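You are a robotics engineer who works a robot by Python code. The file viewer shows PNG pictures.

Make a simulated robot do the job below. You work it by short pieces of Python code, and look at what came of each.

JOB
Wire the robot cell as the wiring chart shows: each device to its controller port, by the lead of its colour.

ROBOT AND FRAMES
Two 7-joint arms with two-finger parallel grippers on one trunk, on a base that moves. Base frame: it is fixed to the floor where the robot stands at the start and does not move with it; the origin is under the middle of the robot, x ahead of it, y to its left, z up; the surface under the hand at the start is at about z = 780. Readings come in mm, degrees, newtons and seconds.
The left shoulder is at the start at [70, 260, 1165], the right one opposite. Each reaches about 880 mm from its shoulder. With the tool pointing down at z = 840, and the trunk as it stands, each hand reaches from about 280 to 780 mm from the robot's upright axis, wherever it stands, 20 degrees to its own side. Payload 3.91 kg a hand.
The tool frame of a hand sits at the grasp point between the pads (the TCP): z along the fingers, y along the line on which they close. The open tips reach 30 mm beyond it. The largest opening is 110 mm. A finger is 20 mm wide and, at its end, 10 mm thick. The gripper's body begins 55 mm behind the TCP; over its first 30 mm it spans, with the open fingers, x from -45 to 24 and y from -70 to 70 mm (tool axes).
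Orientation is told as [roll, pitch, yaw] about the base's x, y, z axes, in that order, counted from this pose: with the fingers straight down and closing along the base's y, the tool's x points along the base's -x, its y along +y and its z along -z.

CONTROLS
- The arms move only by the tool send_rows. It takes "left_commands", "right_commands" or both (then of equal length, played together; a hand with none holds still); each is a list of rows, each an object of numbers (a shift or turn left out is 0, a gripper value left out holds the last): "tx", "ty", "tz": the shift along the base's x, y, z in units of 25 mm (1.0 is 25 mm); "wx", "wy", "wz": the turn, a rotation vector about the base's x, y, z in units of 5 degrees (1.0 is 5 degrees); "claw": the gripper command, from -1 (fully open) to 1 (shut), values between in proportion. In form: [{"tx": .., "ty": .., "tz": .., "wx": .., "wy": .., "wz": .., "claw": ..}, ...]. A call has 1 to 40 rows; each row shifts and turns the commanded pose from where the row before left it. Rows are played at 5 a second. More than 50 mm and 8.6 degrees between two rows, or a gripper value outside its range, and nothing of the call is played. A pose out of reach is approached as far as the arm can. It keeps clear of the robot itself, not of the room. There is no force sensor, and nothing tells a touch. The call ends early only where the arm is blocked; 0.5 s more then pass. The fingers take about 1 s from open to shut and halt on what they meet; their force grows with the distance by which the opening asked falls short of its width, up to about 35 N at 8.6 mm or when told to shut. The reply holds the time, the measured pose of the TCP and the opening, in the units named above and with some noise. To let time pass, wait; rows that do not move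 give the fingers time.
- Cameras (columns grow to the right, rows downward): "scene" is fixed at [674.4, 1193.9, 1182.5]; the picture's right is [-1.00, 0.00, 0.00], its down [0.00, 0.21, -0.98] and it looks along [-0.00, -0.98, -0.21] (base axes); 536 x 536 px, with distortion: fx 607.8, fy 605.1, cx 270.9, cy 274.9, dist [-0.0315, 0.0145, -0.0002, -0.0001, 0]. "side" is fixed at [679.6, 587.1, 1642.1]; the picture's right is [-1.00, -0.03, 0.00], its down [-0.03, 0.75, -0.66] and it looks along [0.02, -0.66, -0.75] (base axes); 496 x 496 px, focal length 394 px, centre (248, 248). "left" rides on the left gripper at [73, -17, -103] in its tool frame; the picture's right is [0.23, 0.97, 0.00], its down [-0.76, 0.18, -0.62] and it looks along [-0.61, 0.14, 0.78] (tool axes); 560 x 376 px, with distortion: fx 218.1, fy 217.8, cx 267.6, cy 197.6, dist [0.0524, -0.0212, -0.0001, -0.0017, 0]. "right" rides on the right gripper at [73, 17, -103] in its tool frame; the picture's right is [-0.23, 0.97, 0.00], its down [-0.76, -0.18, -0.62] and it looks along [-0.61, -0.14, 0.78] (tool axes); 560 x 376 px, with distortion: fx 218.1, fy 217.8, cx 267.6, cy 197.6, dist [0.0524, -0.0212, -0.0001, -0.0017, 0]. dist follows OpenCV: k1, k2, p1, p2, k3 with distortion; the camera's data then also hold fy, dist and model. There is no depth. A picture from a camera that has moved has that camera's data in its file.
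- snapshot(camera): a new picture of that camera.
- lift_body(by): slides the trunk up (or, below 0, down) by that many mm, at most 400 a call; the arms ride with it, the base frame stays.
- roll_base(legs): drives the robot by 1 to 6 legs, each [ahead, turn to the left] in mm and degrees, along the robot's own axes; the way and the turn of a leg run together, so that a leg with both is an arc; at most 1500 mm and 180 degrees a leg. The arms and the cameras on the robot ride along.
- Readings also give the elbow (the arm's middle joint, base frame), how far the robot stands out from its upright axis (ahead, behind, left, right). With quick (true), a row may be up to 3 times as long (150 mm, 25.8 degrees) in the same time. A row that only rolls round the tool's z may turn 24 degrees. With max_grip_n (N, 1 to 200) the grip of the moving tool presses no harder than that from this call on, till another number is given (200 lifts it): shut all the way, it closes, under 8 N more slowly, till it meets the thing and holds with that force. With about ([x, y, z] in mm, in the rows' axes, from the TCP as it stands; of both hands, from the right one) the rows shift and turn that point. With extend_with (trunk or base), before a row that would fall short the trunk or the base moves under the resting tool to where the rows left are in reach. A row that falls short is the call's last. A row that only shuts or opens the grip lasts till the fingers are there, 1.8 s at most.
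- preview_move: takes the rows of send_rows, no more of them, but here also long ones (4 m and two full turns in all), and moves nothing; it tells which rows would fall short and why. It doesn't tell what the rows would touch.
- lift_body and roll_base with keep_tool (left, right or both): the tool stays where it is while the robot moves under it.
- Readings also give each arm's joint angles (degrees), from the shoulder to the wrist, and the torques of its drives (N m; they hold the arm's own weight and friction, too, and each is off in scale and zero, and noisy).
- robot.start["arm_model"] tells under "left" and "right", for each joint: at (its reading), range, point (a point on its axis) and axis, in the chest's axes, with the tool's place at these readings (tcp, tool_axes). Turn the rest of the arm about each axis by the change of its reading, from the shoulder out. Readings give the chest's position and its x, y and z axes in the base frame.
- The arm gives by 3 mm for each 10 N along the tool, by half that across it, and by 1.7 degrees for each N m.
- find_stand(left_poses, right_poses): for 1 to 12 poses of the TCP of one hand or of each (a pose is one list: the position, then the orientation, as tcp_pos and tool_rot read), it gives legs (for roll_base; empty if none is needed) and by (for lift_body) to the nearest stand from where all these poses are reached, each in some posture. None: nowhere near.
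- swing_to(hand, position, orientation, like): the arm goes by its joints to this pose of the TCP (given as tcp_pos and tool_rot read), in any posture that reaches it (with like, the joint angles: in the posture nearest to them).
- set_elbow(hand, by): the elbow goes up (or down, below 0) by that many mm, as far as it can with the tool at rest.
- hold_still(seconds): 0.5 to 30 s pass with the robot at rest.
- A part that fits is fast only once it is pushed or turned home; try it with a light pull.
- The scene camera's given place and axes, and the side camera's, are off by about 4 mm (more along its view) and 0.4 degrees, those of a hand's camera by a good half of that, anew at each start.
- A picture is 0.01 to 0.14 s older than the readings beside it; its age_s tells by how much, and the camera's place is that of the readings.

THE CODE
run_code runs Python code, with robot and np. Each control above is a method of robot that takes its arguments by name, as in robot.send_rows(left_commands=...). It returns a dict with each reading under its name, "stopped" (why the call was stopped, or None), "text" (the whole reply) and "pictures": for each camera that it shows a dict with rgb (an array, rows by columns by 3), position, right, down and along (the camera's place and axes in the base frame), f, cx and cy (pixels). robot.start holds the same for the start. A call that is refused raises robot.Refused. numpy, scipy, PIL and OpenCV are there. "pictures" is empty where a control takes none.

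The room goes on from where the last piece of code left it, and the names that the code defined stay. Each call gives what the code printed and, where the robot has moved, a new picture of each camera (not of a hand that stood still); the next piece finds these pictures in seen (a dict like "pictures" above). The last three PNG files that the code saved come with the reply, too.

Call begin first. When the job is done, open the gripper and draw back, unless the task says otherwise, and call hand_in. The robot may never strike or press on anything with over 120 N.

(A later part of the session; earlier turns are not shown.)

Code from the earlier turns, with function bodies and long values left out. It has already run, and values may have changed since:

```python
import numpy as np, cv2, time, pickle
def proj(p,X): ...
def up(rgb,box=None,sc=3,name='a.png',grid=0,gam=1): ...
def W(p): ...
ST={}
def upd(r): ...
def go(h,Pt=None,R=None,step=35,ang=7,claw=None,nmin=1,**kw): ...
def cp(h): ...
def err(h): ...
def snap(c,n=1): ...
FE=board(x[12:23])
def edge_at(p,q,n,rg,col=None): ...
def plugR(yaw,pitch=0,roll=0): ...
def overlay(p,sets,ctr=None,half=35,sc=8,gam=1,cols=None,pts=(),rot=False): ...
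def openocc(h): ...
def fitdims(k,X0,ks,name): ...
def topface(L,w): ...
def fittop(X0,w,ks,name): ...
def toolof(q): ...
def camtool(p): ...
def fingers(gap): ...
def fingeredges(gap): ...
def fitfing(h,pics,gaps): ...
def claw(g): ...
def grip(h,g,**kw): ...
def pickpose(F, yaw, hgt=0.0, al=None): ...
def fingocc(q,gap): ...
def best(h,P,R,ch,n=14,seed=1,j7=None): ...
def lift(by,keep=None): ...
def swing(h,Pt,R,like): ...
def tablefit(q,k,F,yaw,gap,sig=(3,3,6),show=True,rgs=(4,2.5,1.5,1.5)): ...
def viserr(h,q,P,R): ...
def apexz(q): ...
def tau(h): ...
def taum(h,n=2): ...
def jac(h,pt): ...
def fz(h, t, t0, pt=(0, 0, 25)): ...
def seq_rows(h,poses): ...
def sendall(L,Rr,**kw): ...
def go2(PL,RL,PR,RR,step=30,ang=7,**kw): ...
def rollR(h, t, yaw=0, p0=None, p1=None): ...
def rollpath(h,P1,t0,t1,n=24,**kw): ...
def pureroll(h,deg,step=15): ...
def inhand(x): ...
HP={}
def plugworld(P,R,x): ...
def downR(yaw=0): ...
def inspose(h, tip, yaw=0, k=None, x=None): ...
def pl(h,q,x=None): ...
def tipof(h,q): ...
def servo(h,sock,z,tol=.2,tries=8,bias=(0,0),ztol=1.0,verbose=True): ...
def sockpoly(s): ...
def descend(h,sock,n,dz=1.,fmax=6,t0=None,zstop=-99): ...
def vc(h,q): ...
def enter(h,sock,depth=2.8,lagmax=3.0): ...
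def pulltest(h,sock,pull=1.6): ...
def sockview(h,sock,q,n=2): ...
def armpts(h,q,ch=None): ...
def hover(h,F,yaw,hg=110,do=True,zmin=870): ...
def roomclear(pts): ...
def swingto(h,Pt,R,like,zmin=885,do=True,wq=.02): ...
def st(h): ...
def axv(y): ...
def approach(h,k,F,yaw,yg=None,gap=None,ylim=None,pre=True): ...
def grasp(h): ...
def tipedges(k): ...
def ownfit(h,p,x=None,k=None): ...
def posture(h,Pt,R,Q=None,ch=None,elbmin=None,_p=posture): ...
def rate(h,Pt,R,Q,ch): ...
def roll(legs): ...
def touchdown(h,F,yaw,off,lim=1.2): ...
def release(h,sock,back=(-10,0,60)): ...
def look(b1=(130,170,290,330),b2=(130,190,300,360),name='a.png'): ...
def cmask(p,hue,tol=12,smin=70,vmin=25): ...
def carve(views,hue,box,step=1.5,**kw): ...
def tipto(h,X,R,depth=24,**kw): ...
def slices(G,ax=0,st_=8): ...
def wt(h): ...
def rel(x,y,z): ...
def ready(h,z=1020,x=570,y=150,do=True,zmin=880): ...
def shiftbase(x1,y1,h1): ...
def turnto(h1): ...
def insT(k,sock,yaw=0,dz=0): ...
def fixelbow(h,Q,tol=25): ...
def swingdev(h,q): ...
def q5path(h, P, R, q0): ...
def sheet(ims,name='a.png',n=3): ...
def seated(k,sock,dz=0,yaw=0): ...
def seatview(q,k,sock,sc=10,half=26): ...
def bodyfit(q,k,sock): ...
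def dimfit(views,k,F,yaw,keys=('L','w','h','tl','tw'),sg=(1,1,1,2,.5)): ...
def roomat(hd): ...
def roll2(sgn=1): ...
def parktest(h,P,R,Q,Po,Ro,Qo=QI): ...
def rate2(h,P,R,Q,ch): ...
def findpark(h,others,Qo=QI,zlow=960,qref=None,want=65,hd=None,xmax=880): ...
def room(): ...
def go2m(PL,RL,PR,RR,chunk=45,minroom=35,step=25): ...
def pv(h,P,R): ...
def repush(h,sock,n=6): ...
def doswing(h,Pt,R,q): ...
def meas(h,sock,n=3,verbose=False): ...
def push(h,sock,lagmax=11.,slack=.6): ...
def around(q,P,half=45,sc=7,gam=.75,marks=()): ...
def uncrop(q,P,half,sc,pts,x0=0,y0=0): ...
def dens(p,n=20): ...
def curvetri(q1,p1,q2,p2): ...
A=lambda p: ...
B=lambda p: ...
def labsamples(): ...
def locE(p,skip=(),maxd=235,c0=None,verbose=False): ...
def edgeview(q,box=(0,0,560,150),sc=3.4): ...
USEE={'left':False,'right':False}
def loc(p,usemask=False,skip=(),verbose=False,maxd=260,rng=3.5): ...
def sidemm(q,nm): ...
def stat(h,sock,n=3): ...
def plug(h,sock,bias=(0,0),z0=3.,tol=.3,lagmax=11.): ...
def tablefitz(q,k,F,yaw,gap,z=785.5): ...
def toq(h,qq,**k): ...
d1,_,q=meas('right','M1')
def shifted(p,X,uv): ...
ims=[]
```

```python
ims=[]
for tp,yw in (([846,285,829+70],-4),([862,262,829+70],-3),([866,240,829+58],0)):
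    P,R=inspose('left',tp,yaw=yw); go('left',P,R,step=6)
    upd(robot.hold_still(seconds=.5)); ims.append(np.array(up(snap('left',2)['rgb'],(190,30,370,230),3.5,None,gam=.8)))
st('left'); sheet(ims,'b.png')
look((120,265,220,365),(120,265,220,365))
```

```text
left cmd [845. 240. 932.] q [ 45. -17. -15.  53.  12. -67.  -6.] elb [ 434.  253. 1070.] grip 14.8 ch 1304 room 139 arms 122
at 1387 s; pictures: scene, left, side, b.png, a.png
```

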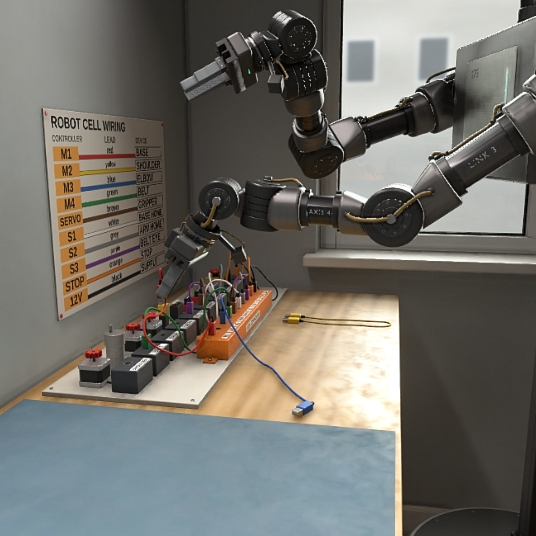

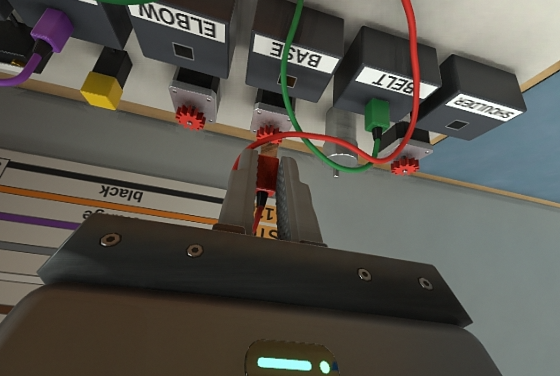

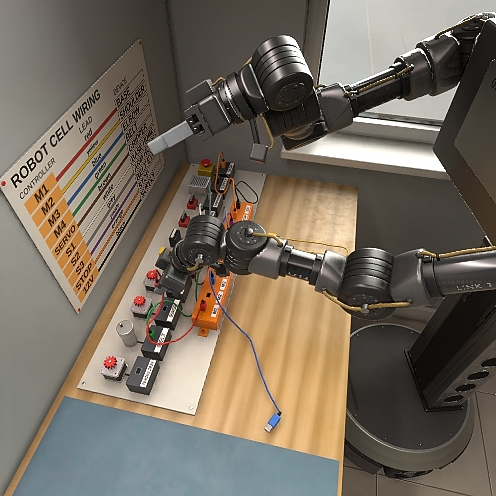

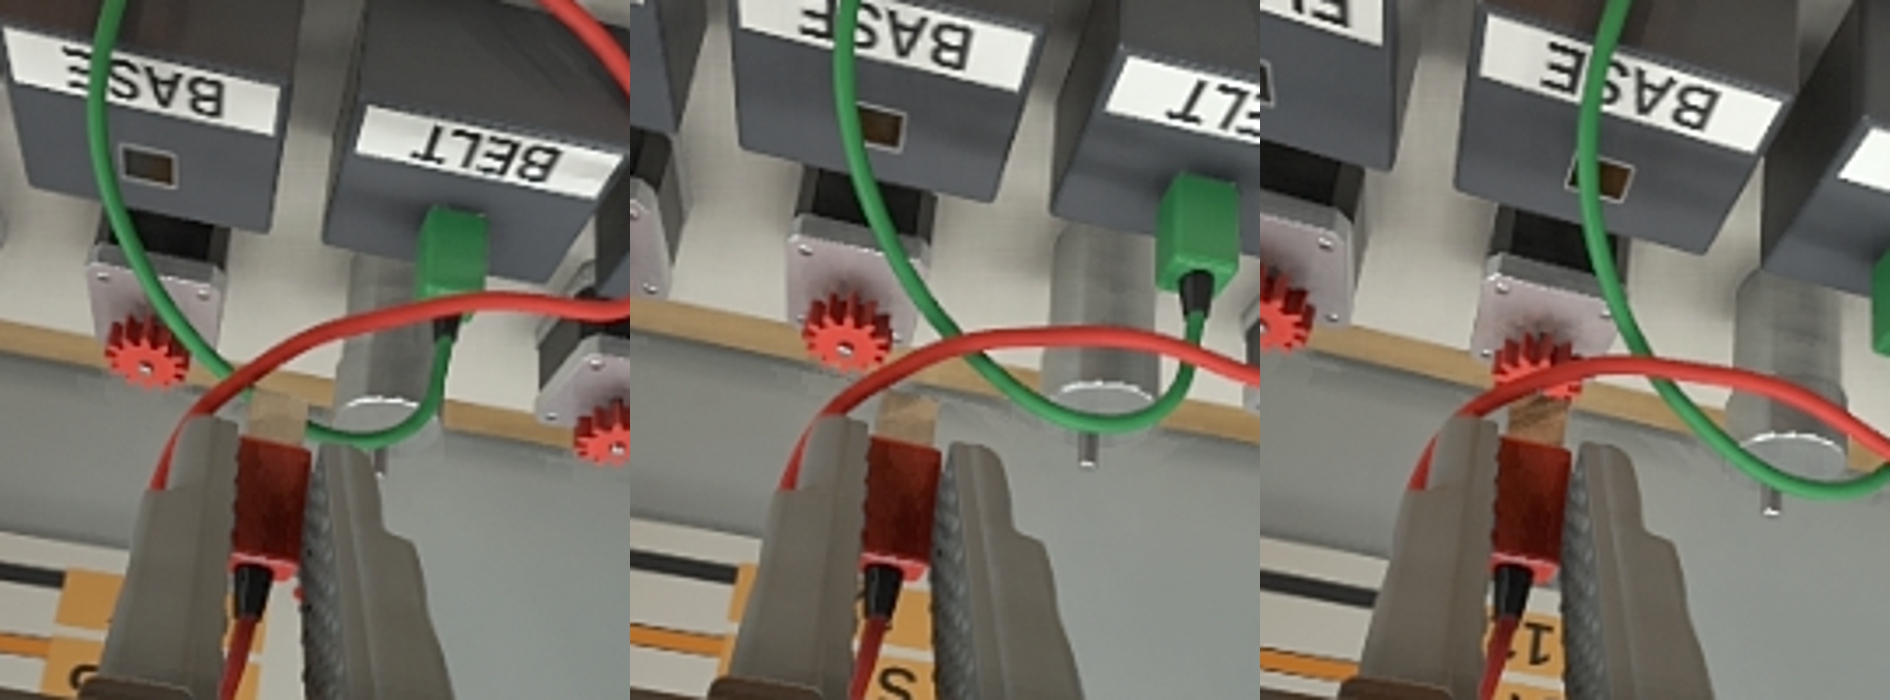

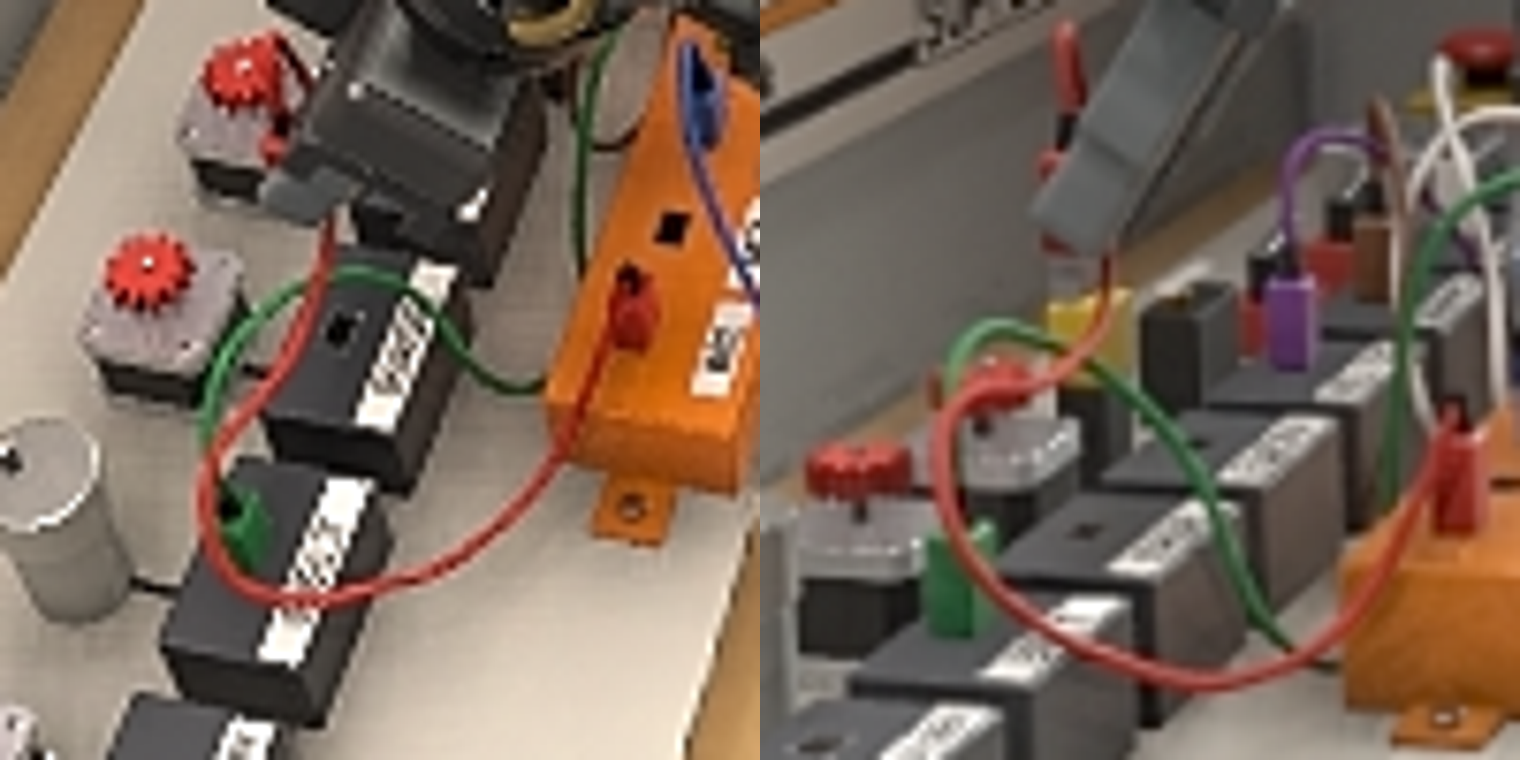

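```python
def tri3(name='a.png'):
    qs=snap('side',4); qc=snap('scene',4); ql=snap('left',3)
    sheet([np.array(up(qs['rgb'],(135,280,205,350),9,None,gam=.7)),np.array(up(qc['rgb'],(135,295,205,365),9,None,gam=.7)),np.array(up(ql['rgb'],(200,50,380,230),3.5,None,gam=.7))],name)
for tp in ([850,228,829+56],[843,224,829+40],[843,224,829+25]):
    P,R=inspose('left',tp); go('left',P,R,step=6)
upd(robot.hold_still(seconds=.5)); tri3(); print(meas('left','BASE')[:2]); st('left')
```

```text
(array([-20.26, -21.86,  25.62]), array([0.07, 0.26, 0.49]))
left cmd [822. 224. 899.] q [ 40. -15. -20.  57.   9. -66.   1.] elb [ 411.  258. 1044.] grip 14.8 ch 1304 room 162 arms 150
at 1390 s; pictures: scene, left, side, a.png
```

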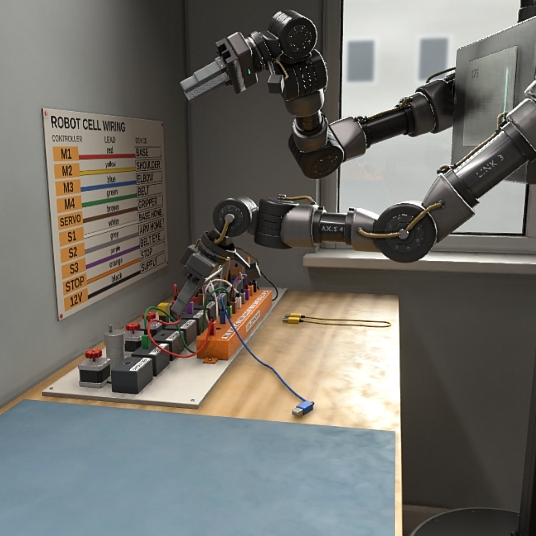

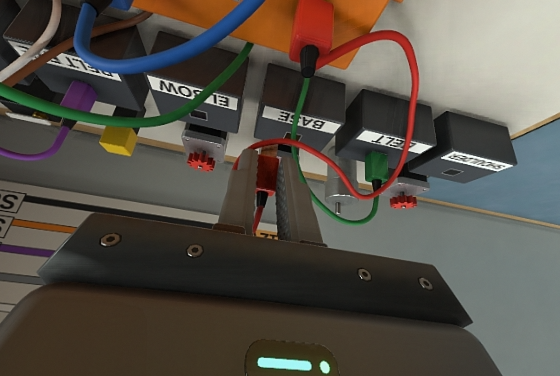

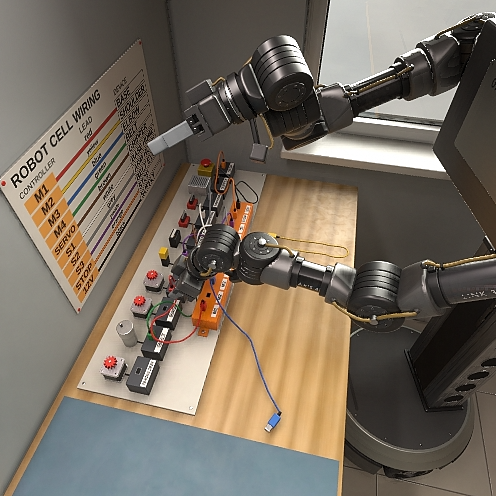

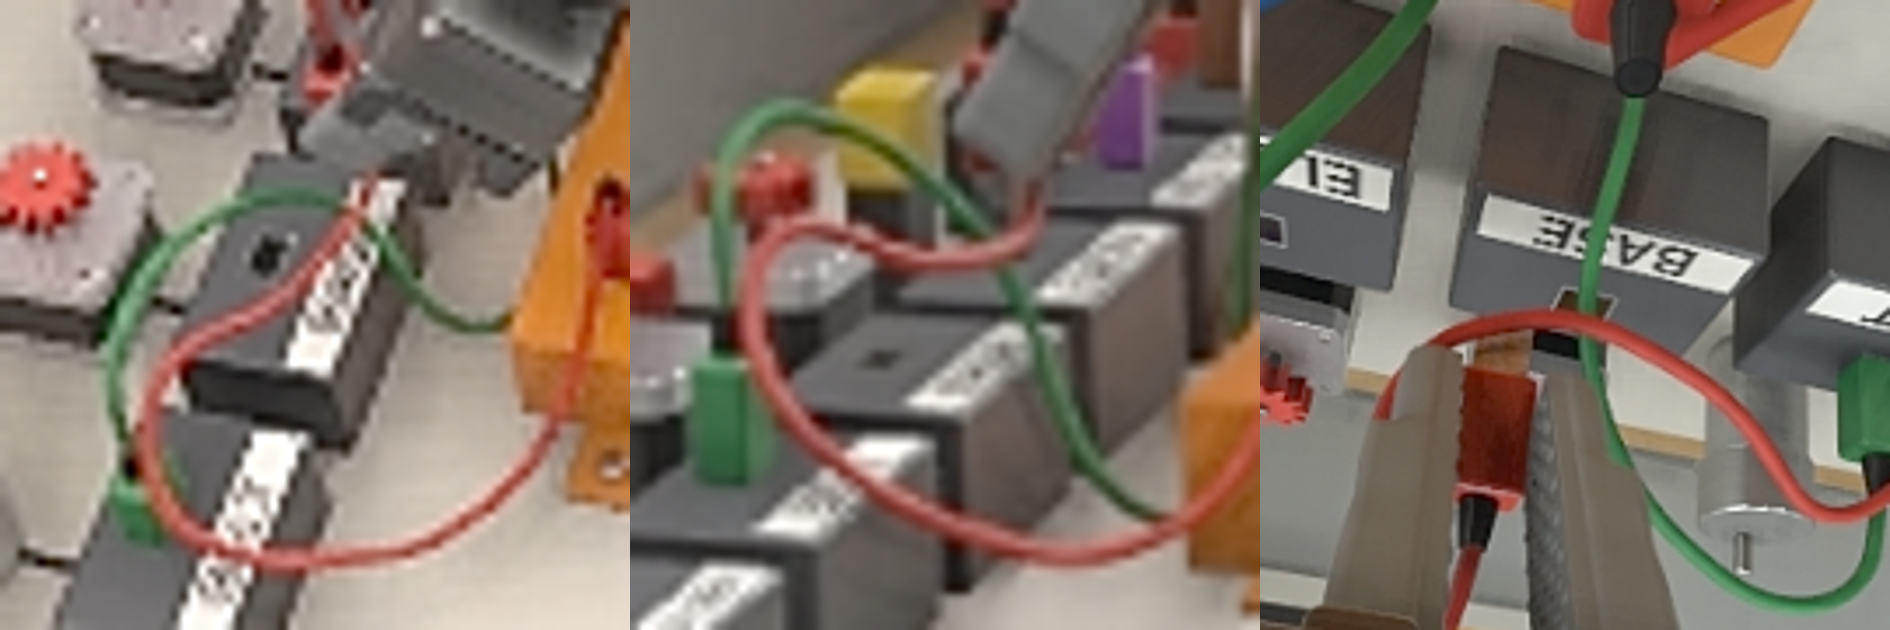

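```python
def track(q,col,roi):
    a=q['rgb'].astype(int)[roi[1]:roi[3],roi[0]:roi[2]]
    m=(a[...,0]>1.7*a[...,1])&(a[...,0]>1.7*a[...,2])&(a[...,0]>70)&(a[...,1]<1.35*a[...,2]+8) if col=='red' else (a[...,1]>1.3*a[...,0])&(a[...,1]>1.2*a[...,2])&(a[...,1]>45)
    return m
P,R=inspose('left',[845,226,829+7]); go('left',P,R,step=5)
upd(robot.hold_still(seconds=.5)); tri3(); print(meas('left','BASE')[:2]); st('left')
```

```text
(array([-18.85, -20.36,   8.5 ]), array([0.05, 0.45, 0.48]))
left cmd [824. 226. 881.] q [ 40. -15. -20.  53.   8. -63.   1.] elb [ 412.  258. 1044.] grip 14.8 ch 1304 room 161 arms 168
at 1392 s; pictures: scene, left, side, a.png
```

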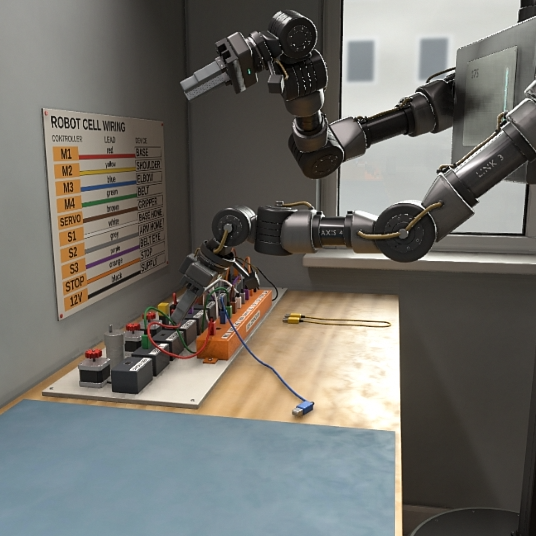

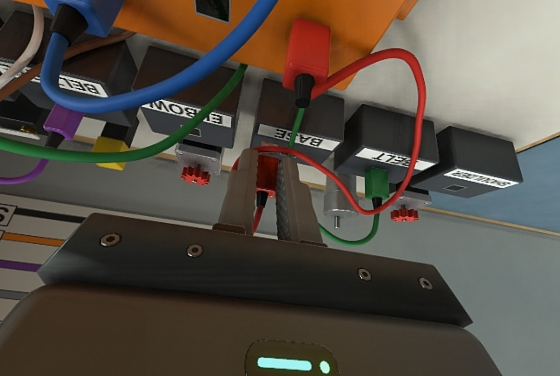

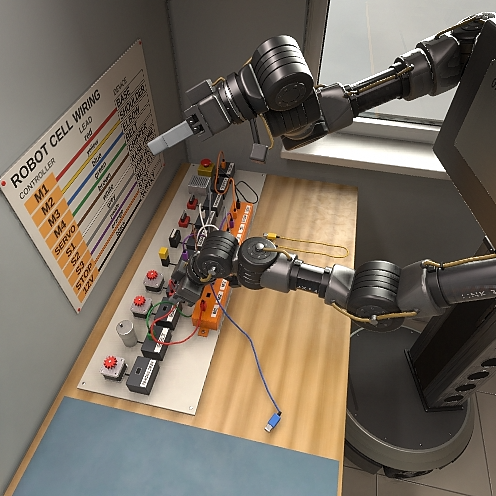

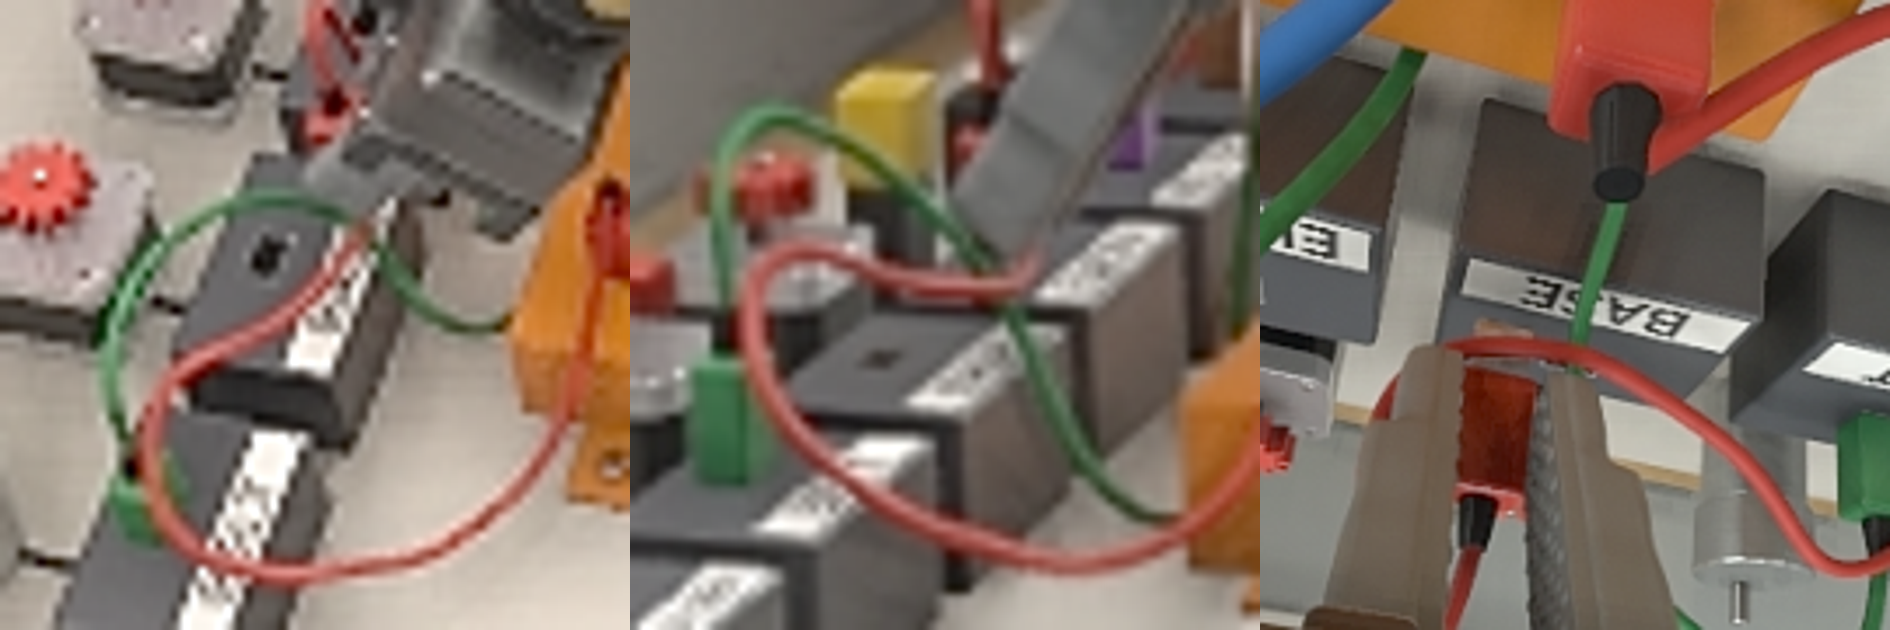

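```python
for tp in ([867,226,829+6],[864,245,829+6]):
    P,R=inspose('left',tp); go('left',P,R,step=5)
upd(robot.hold_still(seconds=.5)); tri3(); USEE['left']=True; d,rot,q=meas('left','BASE',verbose=True); print(d,rot,q['ng']); st('left')
sheet([sockview('left','BASE',q)],'b.png')
```

```text
locE [ 0.15  0.83  0.64 -0.   -0.01 -0.01  0.1 ] {np.str_('L_BASE'): 54, np.str_('L_BELT'): 70, np.str_('L_BELTEYE'): 27, np.str_('L_ELBOW'): 69, np.str_('L_SHOULDER'): 47} ['SHOULDER', 'ELBOW'] rms 0.12 inl 1.00
[ 1.08 -1.27  6.87] [0.05 0.31 0.47] 7
left cmd [843. 245. 880.] q [ 44. -15. -16.  44.   5. -58.   1.] elb [ 432.  265. 1066.] grip 14.8 ch 1304 room 140 arms 165
at 1395 s; pictures: scene, left, side, a.png, b.png
```

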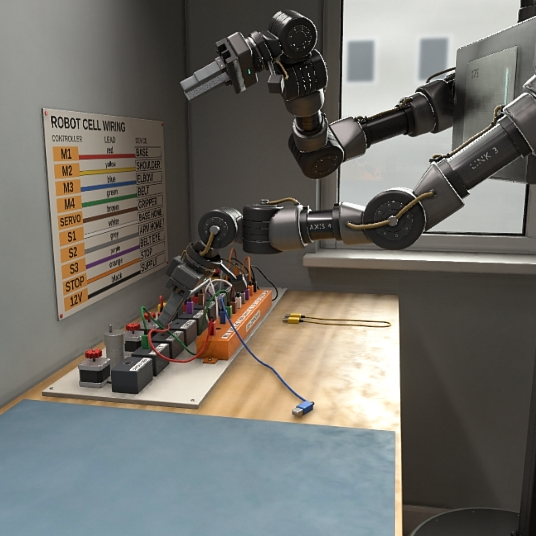

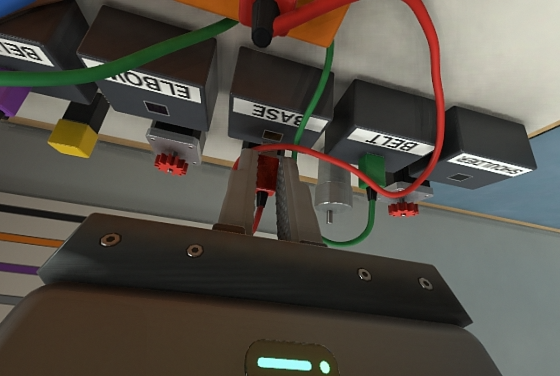

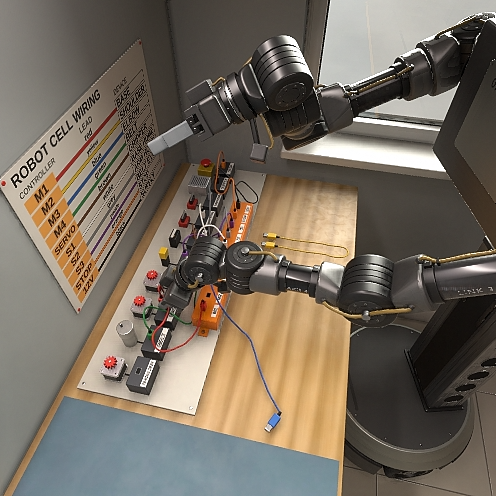

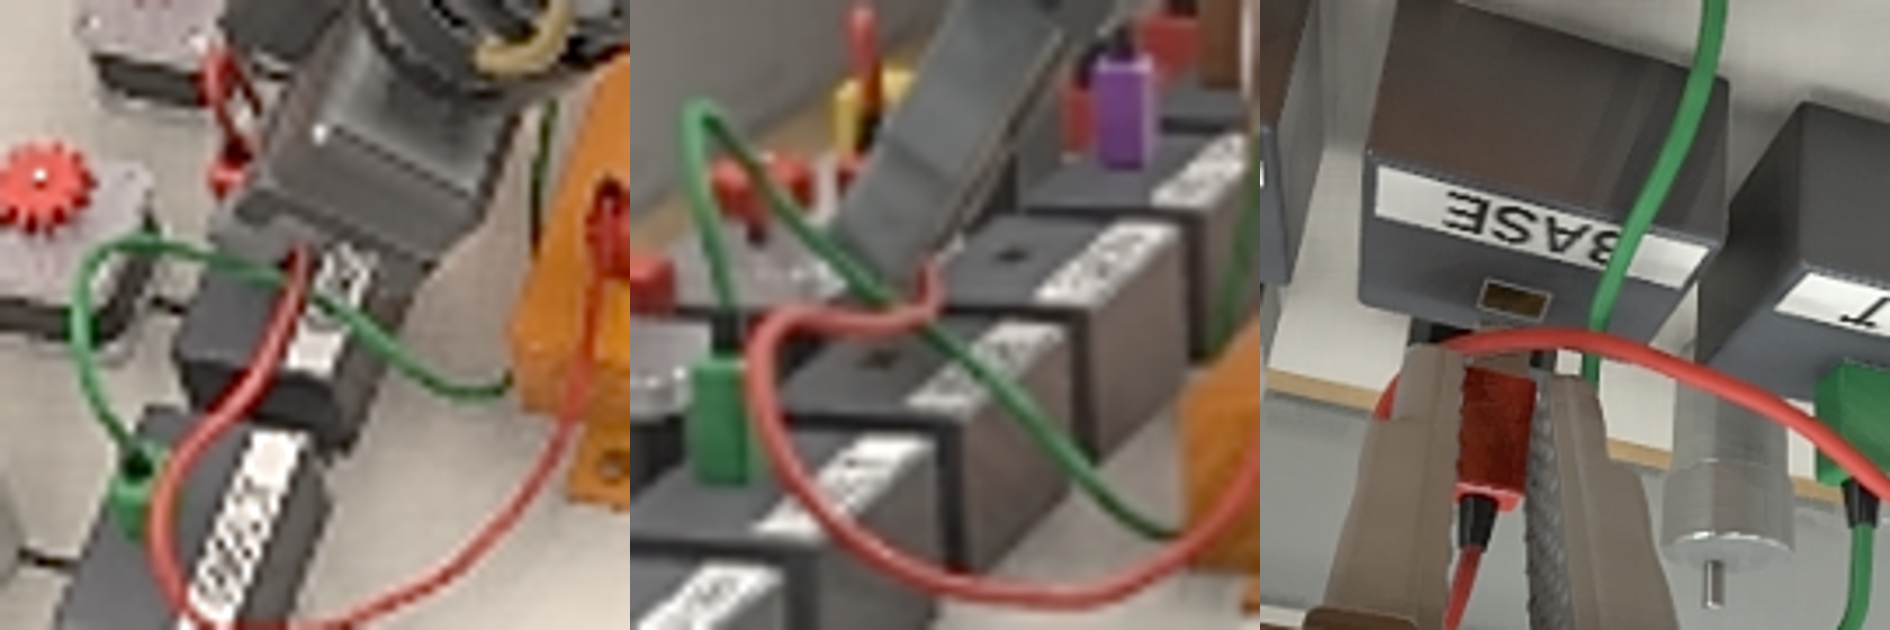

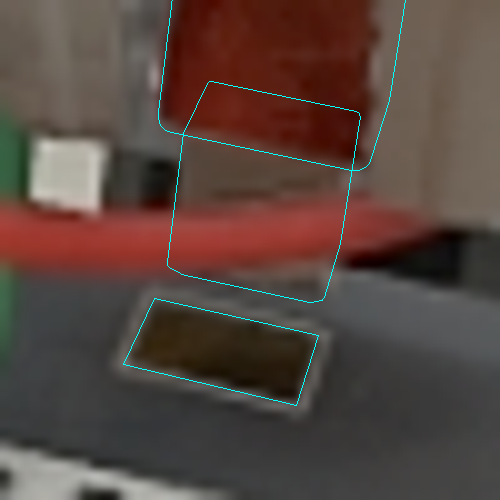

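```python
for tp in ([850,232,829+12],[843,224,829+20],[843,224,829+6]):
    P,R=inspose('left',tp); go('left',P,R,step=5)
d,rot,q=meas('left','BASE'); print(d,rot,q['ng'])
go('left',cp('left')+[0,0,1.8-d[2]],step=2,check=False); d,rot,q=meas('left','BASE'); print(d,rot,q['ng'])
upd(robot.hold_still(seconds=.5)); tri3()
```

```text
[-20.39 -21.64   6.83] [0.03 0.24 0.46] 5
[-20.24 -21.38   2.05] [0.03 0.3  0.45] 5
at 1400 s; pictures: scene, left, side, a.png
```

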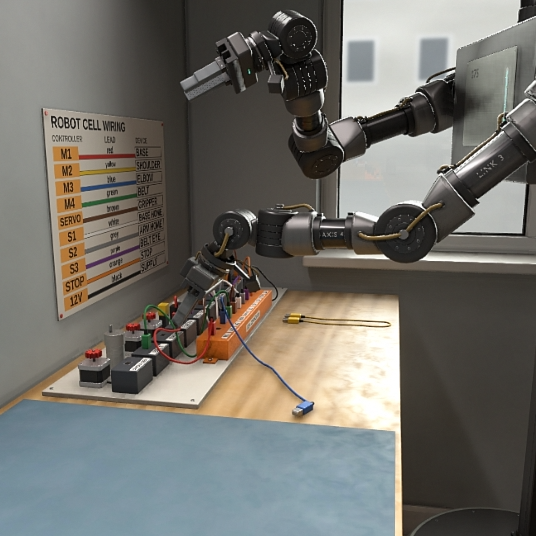

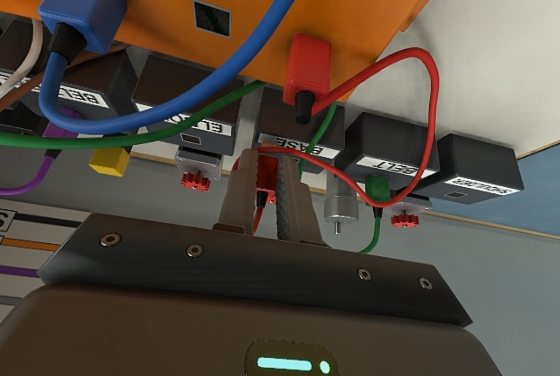

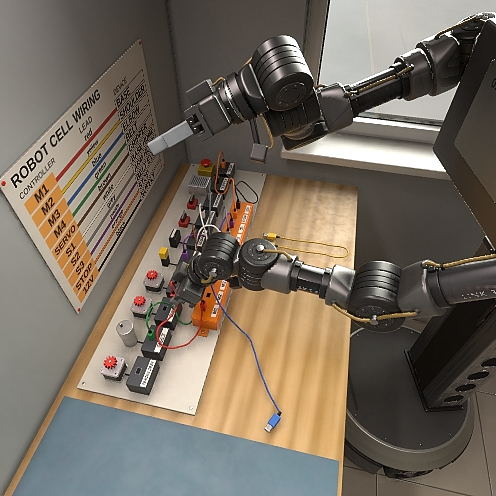

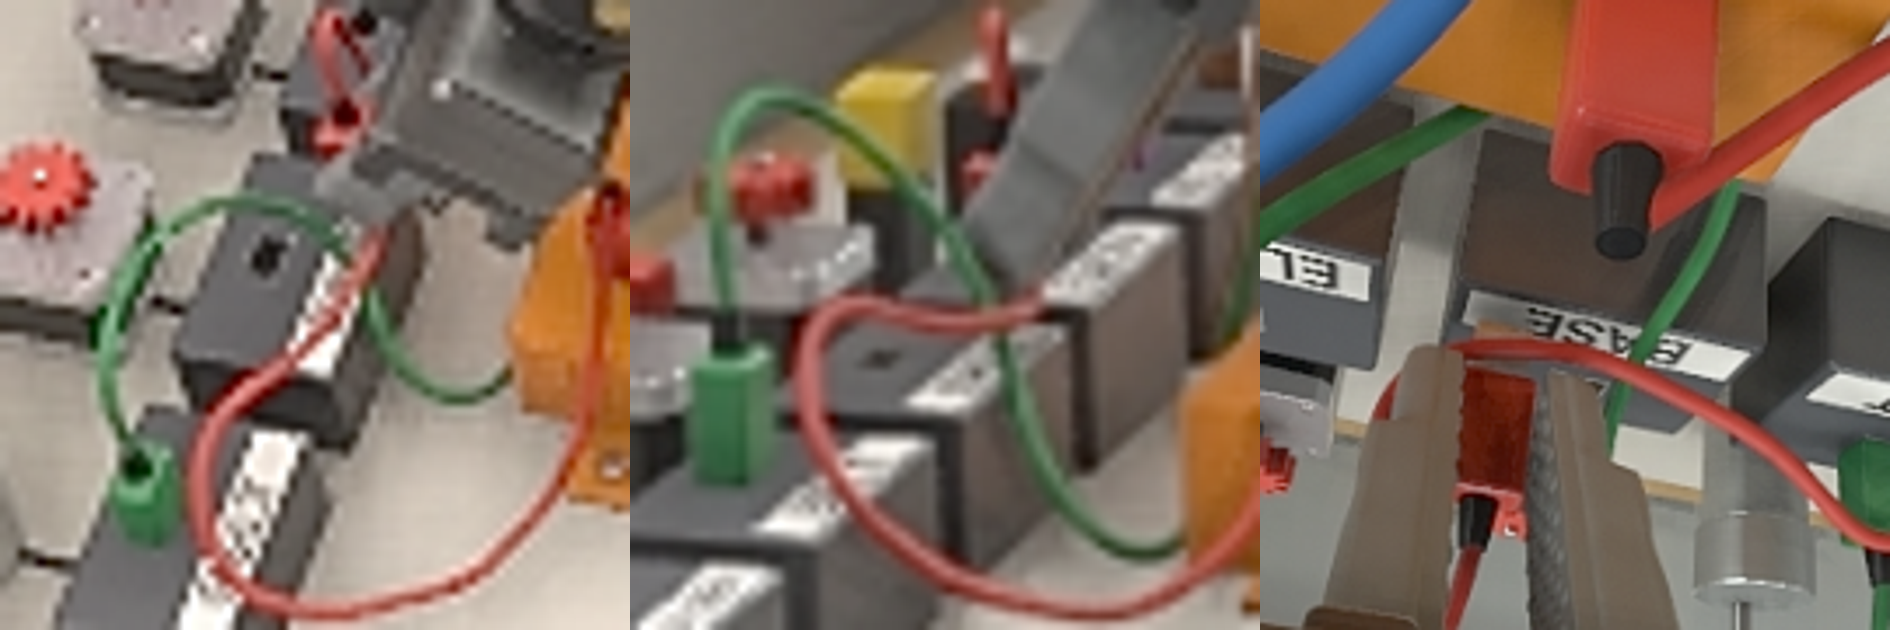

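```python
h='left'; sock='BASE'
go(h,cp(h)+[10,8,1],step=4,check=False); go(h,cp(h)+[10,19,0],step=4,check=False); go(h,cp(h)+[0,-5,0],step=4,check=False)
HP[h]['x'][0]=13.1; HP[h]['x'][2]=-.15
d,q=servo(h,sock,2.8,tol=.3,tries=7); ims=[sockview(h,sock,q)]
if np.abs(d[:2]).max()<.7:
    ok,d,q=enter(h,sock,depth=4.5); ims.append(sockview(h,sock,q))
sheet(ims,'b.png'); tri3()
```

```text
servo [-0.45 -0.01  2.4 ] [0.04 0.43 0.46] 7
 servo [-0.05  0.28  3.05] [ 0.16 -0.09 -0.01] 7
 enter (0.3 0.4 1.7|-0.4) (0.3 0.3 1.8|0.8) (-0.5 0.2 0.4|0.3) (-0.3 0.3 -1.1|-0.0) (-0.3 -0.2 -1.7|0.2) (-0.3 -0.2 -1.7|1.2) (-0.3 -0.3 -2.7|1.2) (-0.3 -0.3 -3.0|1.9) (-0.3 -0.3 -4.7|1.2)
at 1408 s; pictures: scene, left, side, b.png, a.png
```

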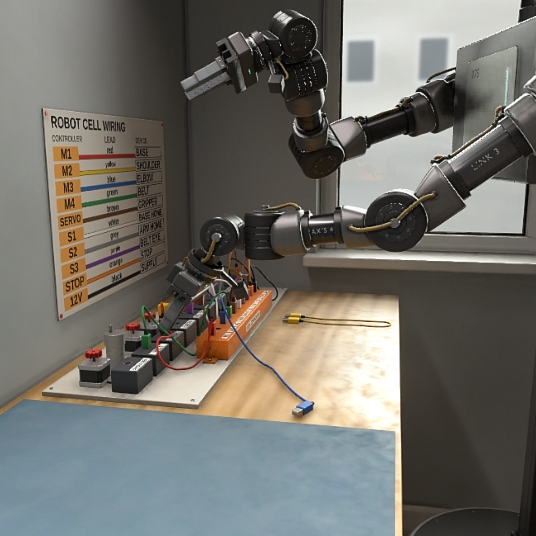

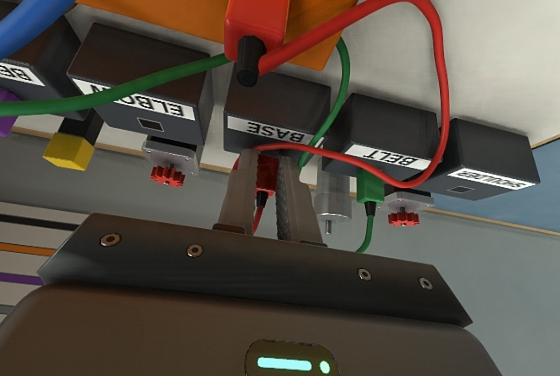

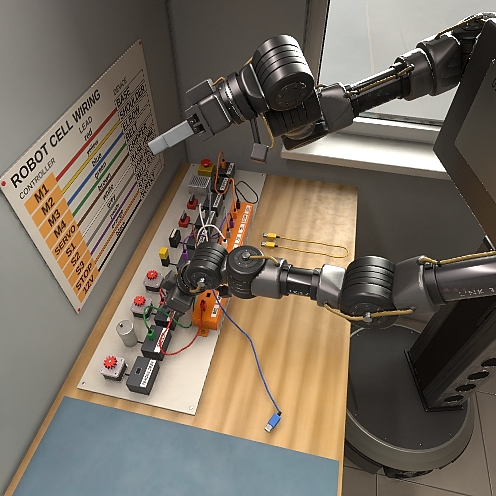

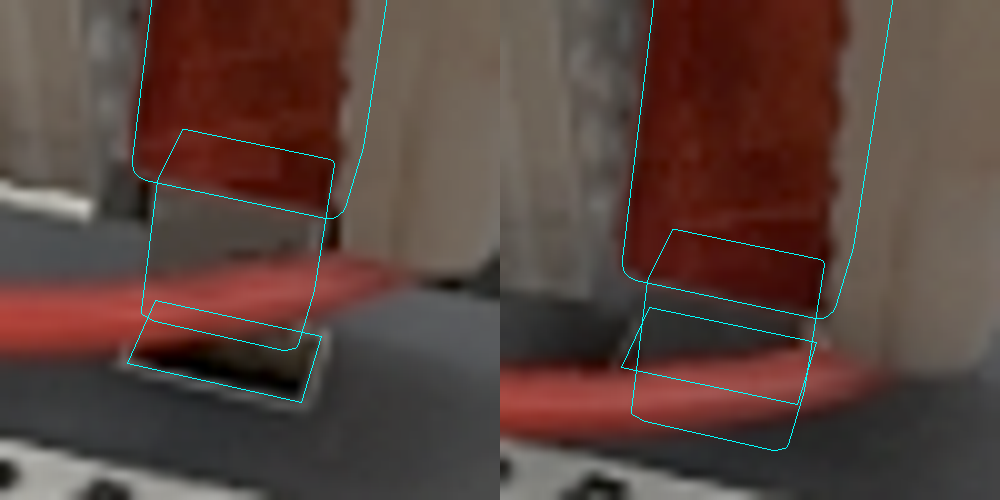

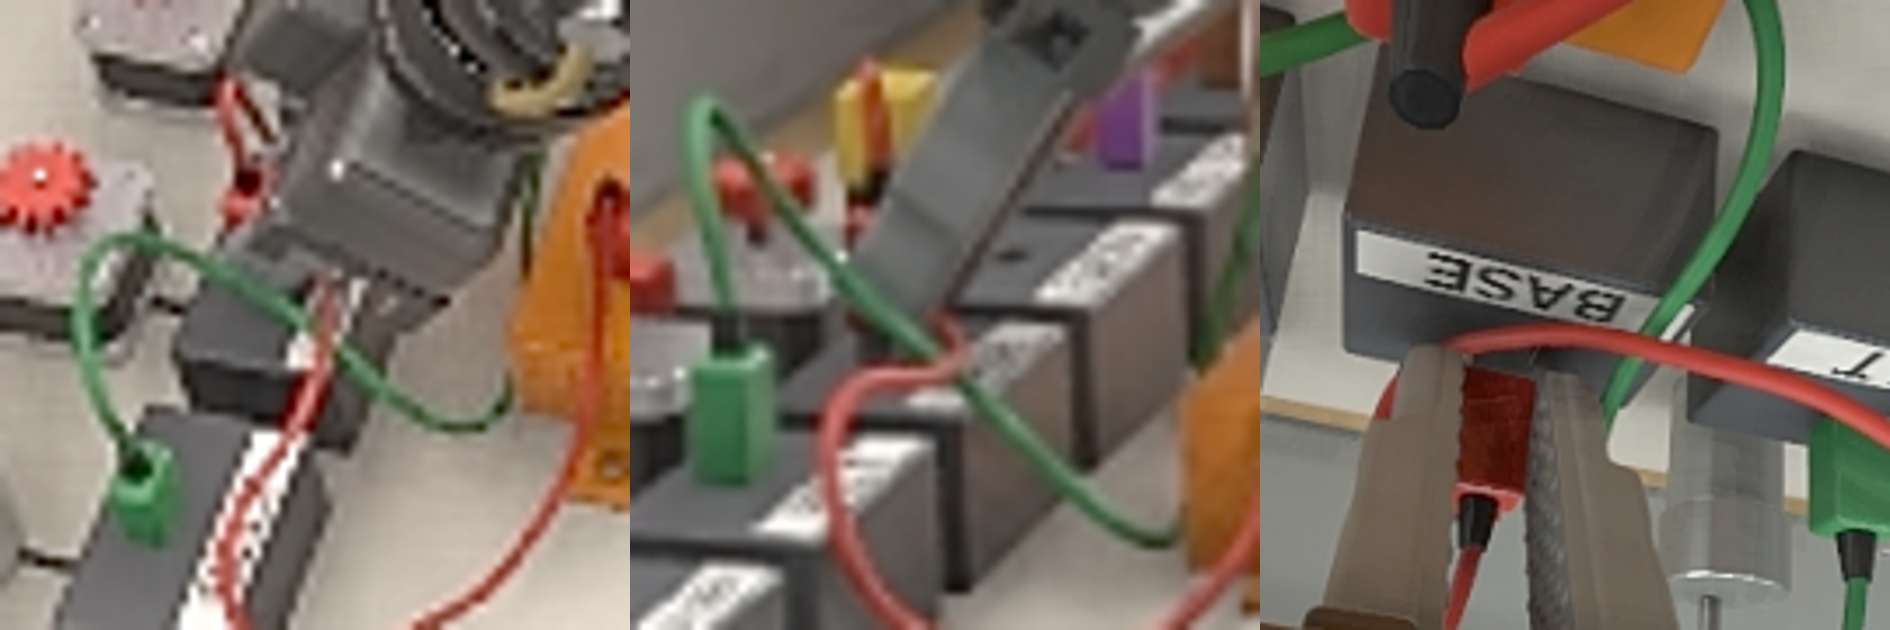

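```python
for i in range(6):
    go(h,cp(h)-[0,0,1.],check=False); d,e,q=stat(h,sock,2)
    if d[2]<-6.6 or e[2]>4: break
go(h,cp(h)+[0,0,max(0,e[2]-.5)],step=2,check=False); d0,e,q=stat(h,sock,3); ims=[sockview(h,sock,q,1)]
grip(h,21); upd(robot.hold_still(seconds=.4)); d1,_,q=meas(h,sock); ims.append(overlay(q,[seated('M',sock,12+d0[2])[0]],ctr=proj(q,W(FE[sock]+[0,0,14])),half=25,sc=10,gam=.7,rot=True))
go(h,cp(h)+[0,0,7],step=3,check=False); d2,_,q=meas(h,sock); ims.append(overlay(q,[seated('M',sock,12+d0[2])[0]],ctr=proj(q,W(FE[sock]+[0,0,14])),half=25,sc=10,gam=.7,rot=True))
print(d0,d1,d2); sheet(ims)
```

```text
d [-0.25 -0.33 -5.35] lag [-0.37 -0.61  1.53] f 2.8 7
 d [-0.28 -0.34 -5.35] lag [-0.39 -0.62  2.53] f 3.7 7
 d [-0.27 -0.33 -5.98] lag [-0.37 -0.6   2.9 ] f 4.4 7
 d [-0.31 -0.32 -6.  ] lag [-0.42 -0.59  3.88] f 3.9 7
 d [-0.29 -0.35 -6.45] lag [-0.53 -0.67  4.37] f 5.2 7
 d [-0.29 -0.32 -6.51] lag [-0.31 -0.6   0.55] f 3.2 7
Traceback (most recent call last):
  File "code308", line 5, in <module>
    grip(h,21); upd(robot.hold_still(seconds=.4)); d1,_,q=meas(h,sock); ims.append(overlay(q,[seated('M',sock,12+d0[2])[0]],ctr=proj(q,W(FE[sock]+[0,0,14])),half=25,sc=10,gam=.7,rot=True))
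                    ~~~~~~~~~~~~~~~~^^^^^^^^^^^^
Refused: 0.4 is not a number from 0.5 to 30
at 1411 s; pictures: scene, left, side
```

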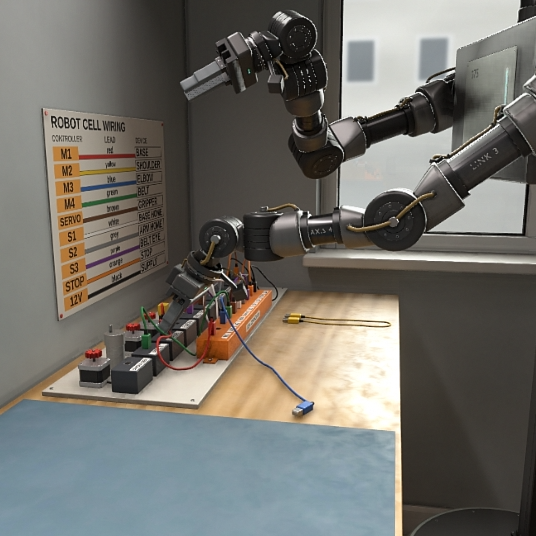

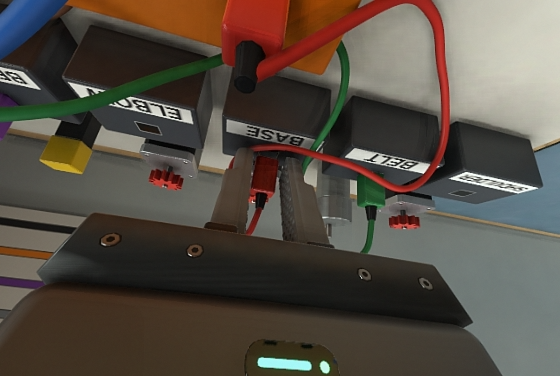

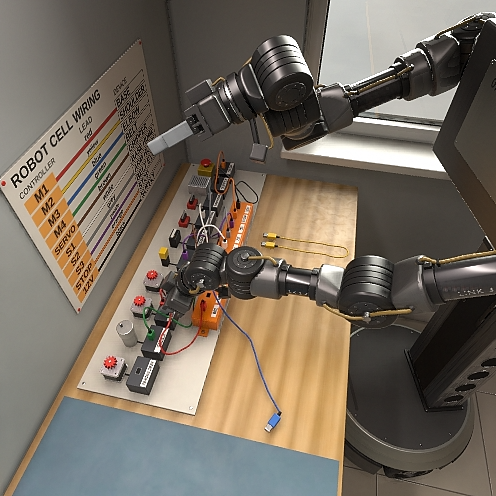

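```python
def pv_(q,dz): return overlay(q,[seated('M',sock,dz)[0]],ctr=proj(q,W(FE[sock]+[0,0,16])),half=28,sc=10,gam=.7,rot=True)
d1,_,q=meas(h,sock); ims=[pv_(q,12+d0[2])]
go(h,cp(h)+[0,0,6.5],step=3,check=False); d2,_,q=meas(h,sock); ims.append(pv_(q,12+d0[2]))
print(d0,d1,d2); sheet(ims)
```

```text
[-0.29 -0.32 -6.51] [ 0.6  -0.17 -8.06] [ 0.63 -0.1  -1.33]
at 1412 s; pictures: scene, left, side, a.png
```

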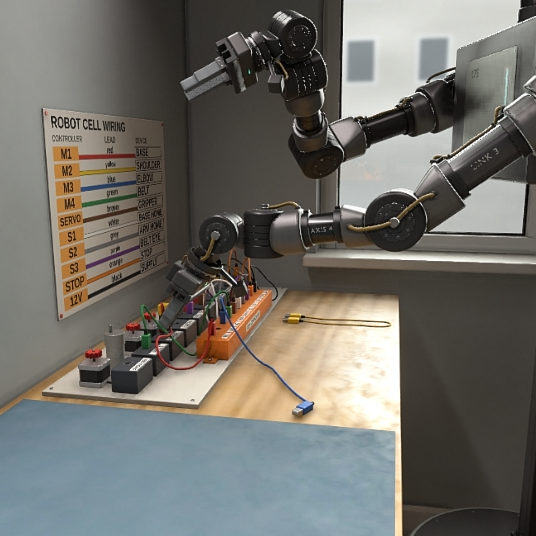

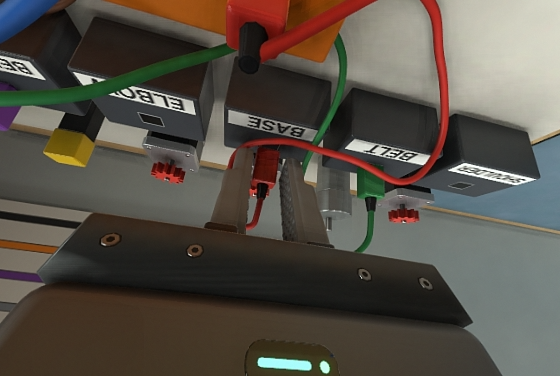

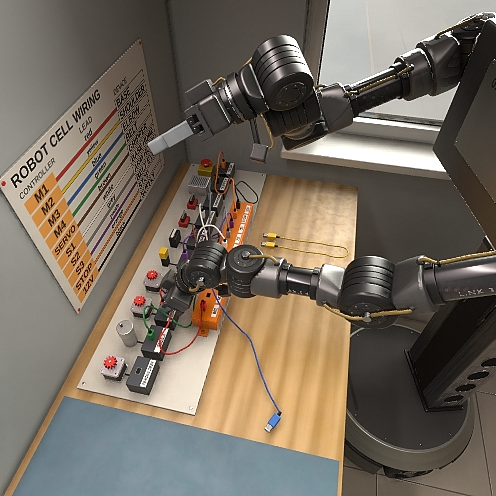

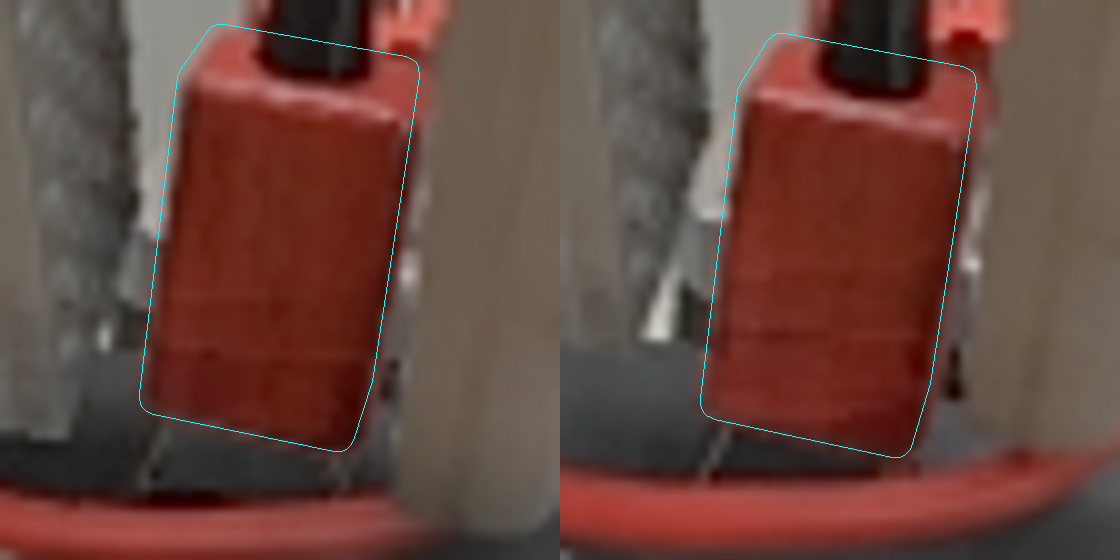

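```python
go(h,cp(h)+[-.7,-.2,1.5],check=False); upd(robot.hold_still(seconds=.5))
grip(h,0,max_grip_n=5); upd(robot.hold_still(seconds=.5)); grip(h,0,max_grip_n=200); upd(robot.hold_still(seconds=.5))
d3,_,q=meas(h,sock); print(d3,ST['left_finger_gap']); ims=[pv_(q,12+d0[2])]
HP[h]['x'][0]+=d3[2]-d0[2]; print(HP[h]['x'],meas(h,sock)[0])
HP[h]['o']=vc(h,q); HP[h]['t0']=tau(h); HP[h]['inxy']=None
ok,d,q,lag=push(h,sock,11.); ims.append(pv_(q,0))
if ok: ok,q=pulltest(h,sock)
else: go(h,cp(h)+[0,0,max(0,lag-1)],step=3,check=False)
d,_,q=meas(h,sock); ims.append(pv_(q,0)); print(ok,d,ST['left_finger_gap']); sheet(ims)
```

```text
[-0.13 -0.26  0.34] 14.7
[19.94  3.35 -0.15  0.    0.    0.  ] [-0.1  -0.25 -6.52]
 push (-0.1 -0.3 -6.5|1.5 n7) (-0.1 -0.3 -6.5|2.9 n7) (-0.1 -0.3 -6.6|4.4 n7) (-0.2 -0.3 -6.9|5.5 n7) (-0.1 -0.3 -7.4|6.5 n7) (-0.1 -0.3 -8.0|7.4 n7) (-0.1 -0.3 -8.0|8.9 n7) (-0.0 -0.3 -12.0|6.5 n7) (0.0 -0.3 -12.1|7.8 n7)
 pull: depth 12.09 12.10 12.11  force 2.3 [ -0.06  -0.33 -12.11]
True [ -0.09  -0.33 -12.1 ] 14.7
at 1421 s; pictures: scene, left, side, a.png
```

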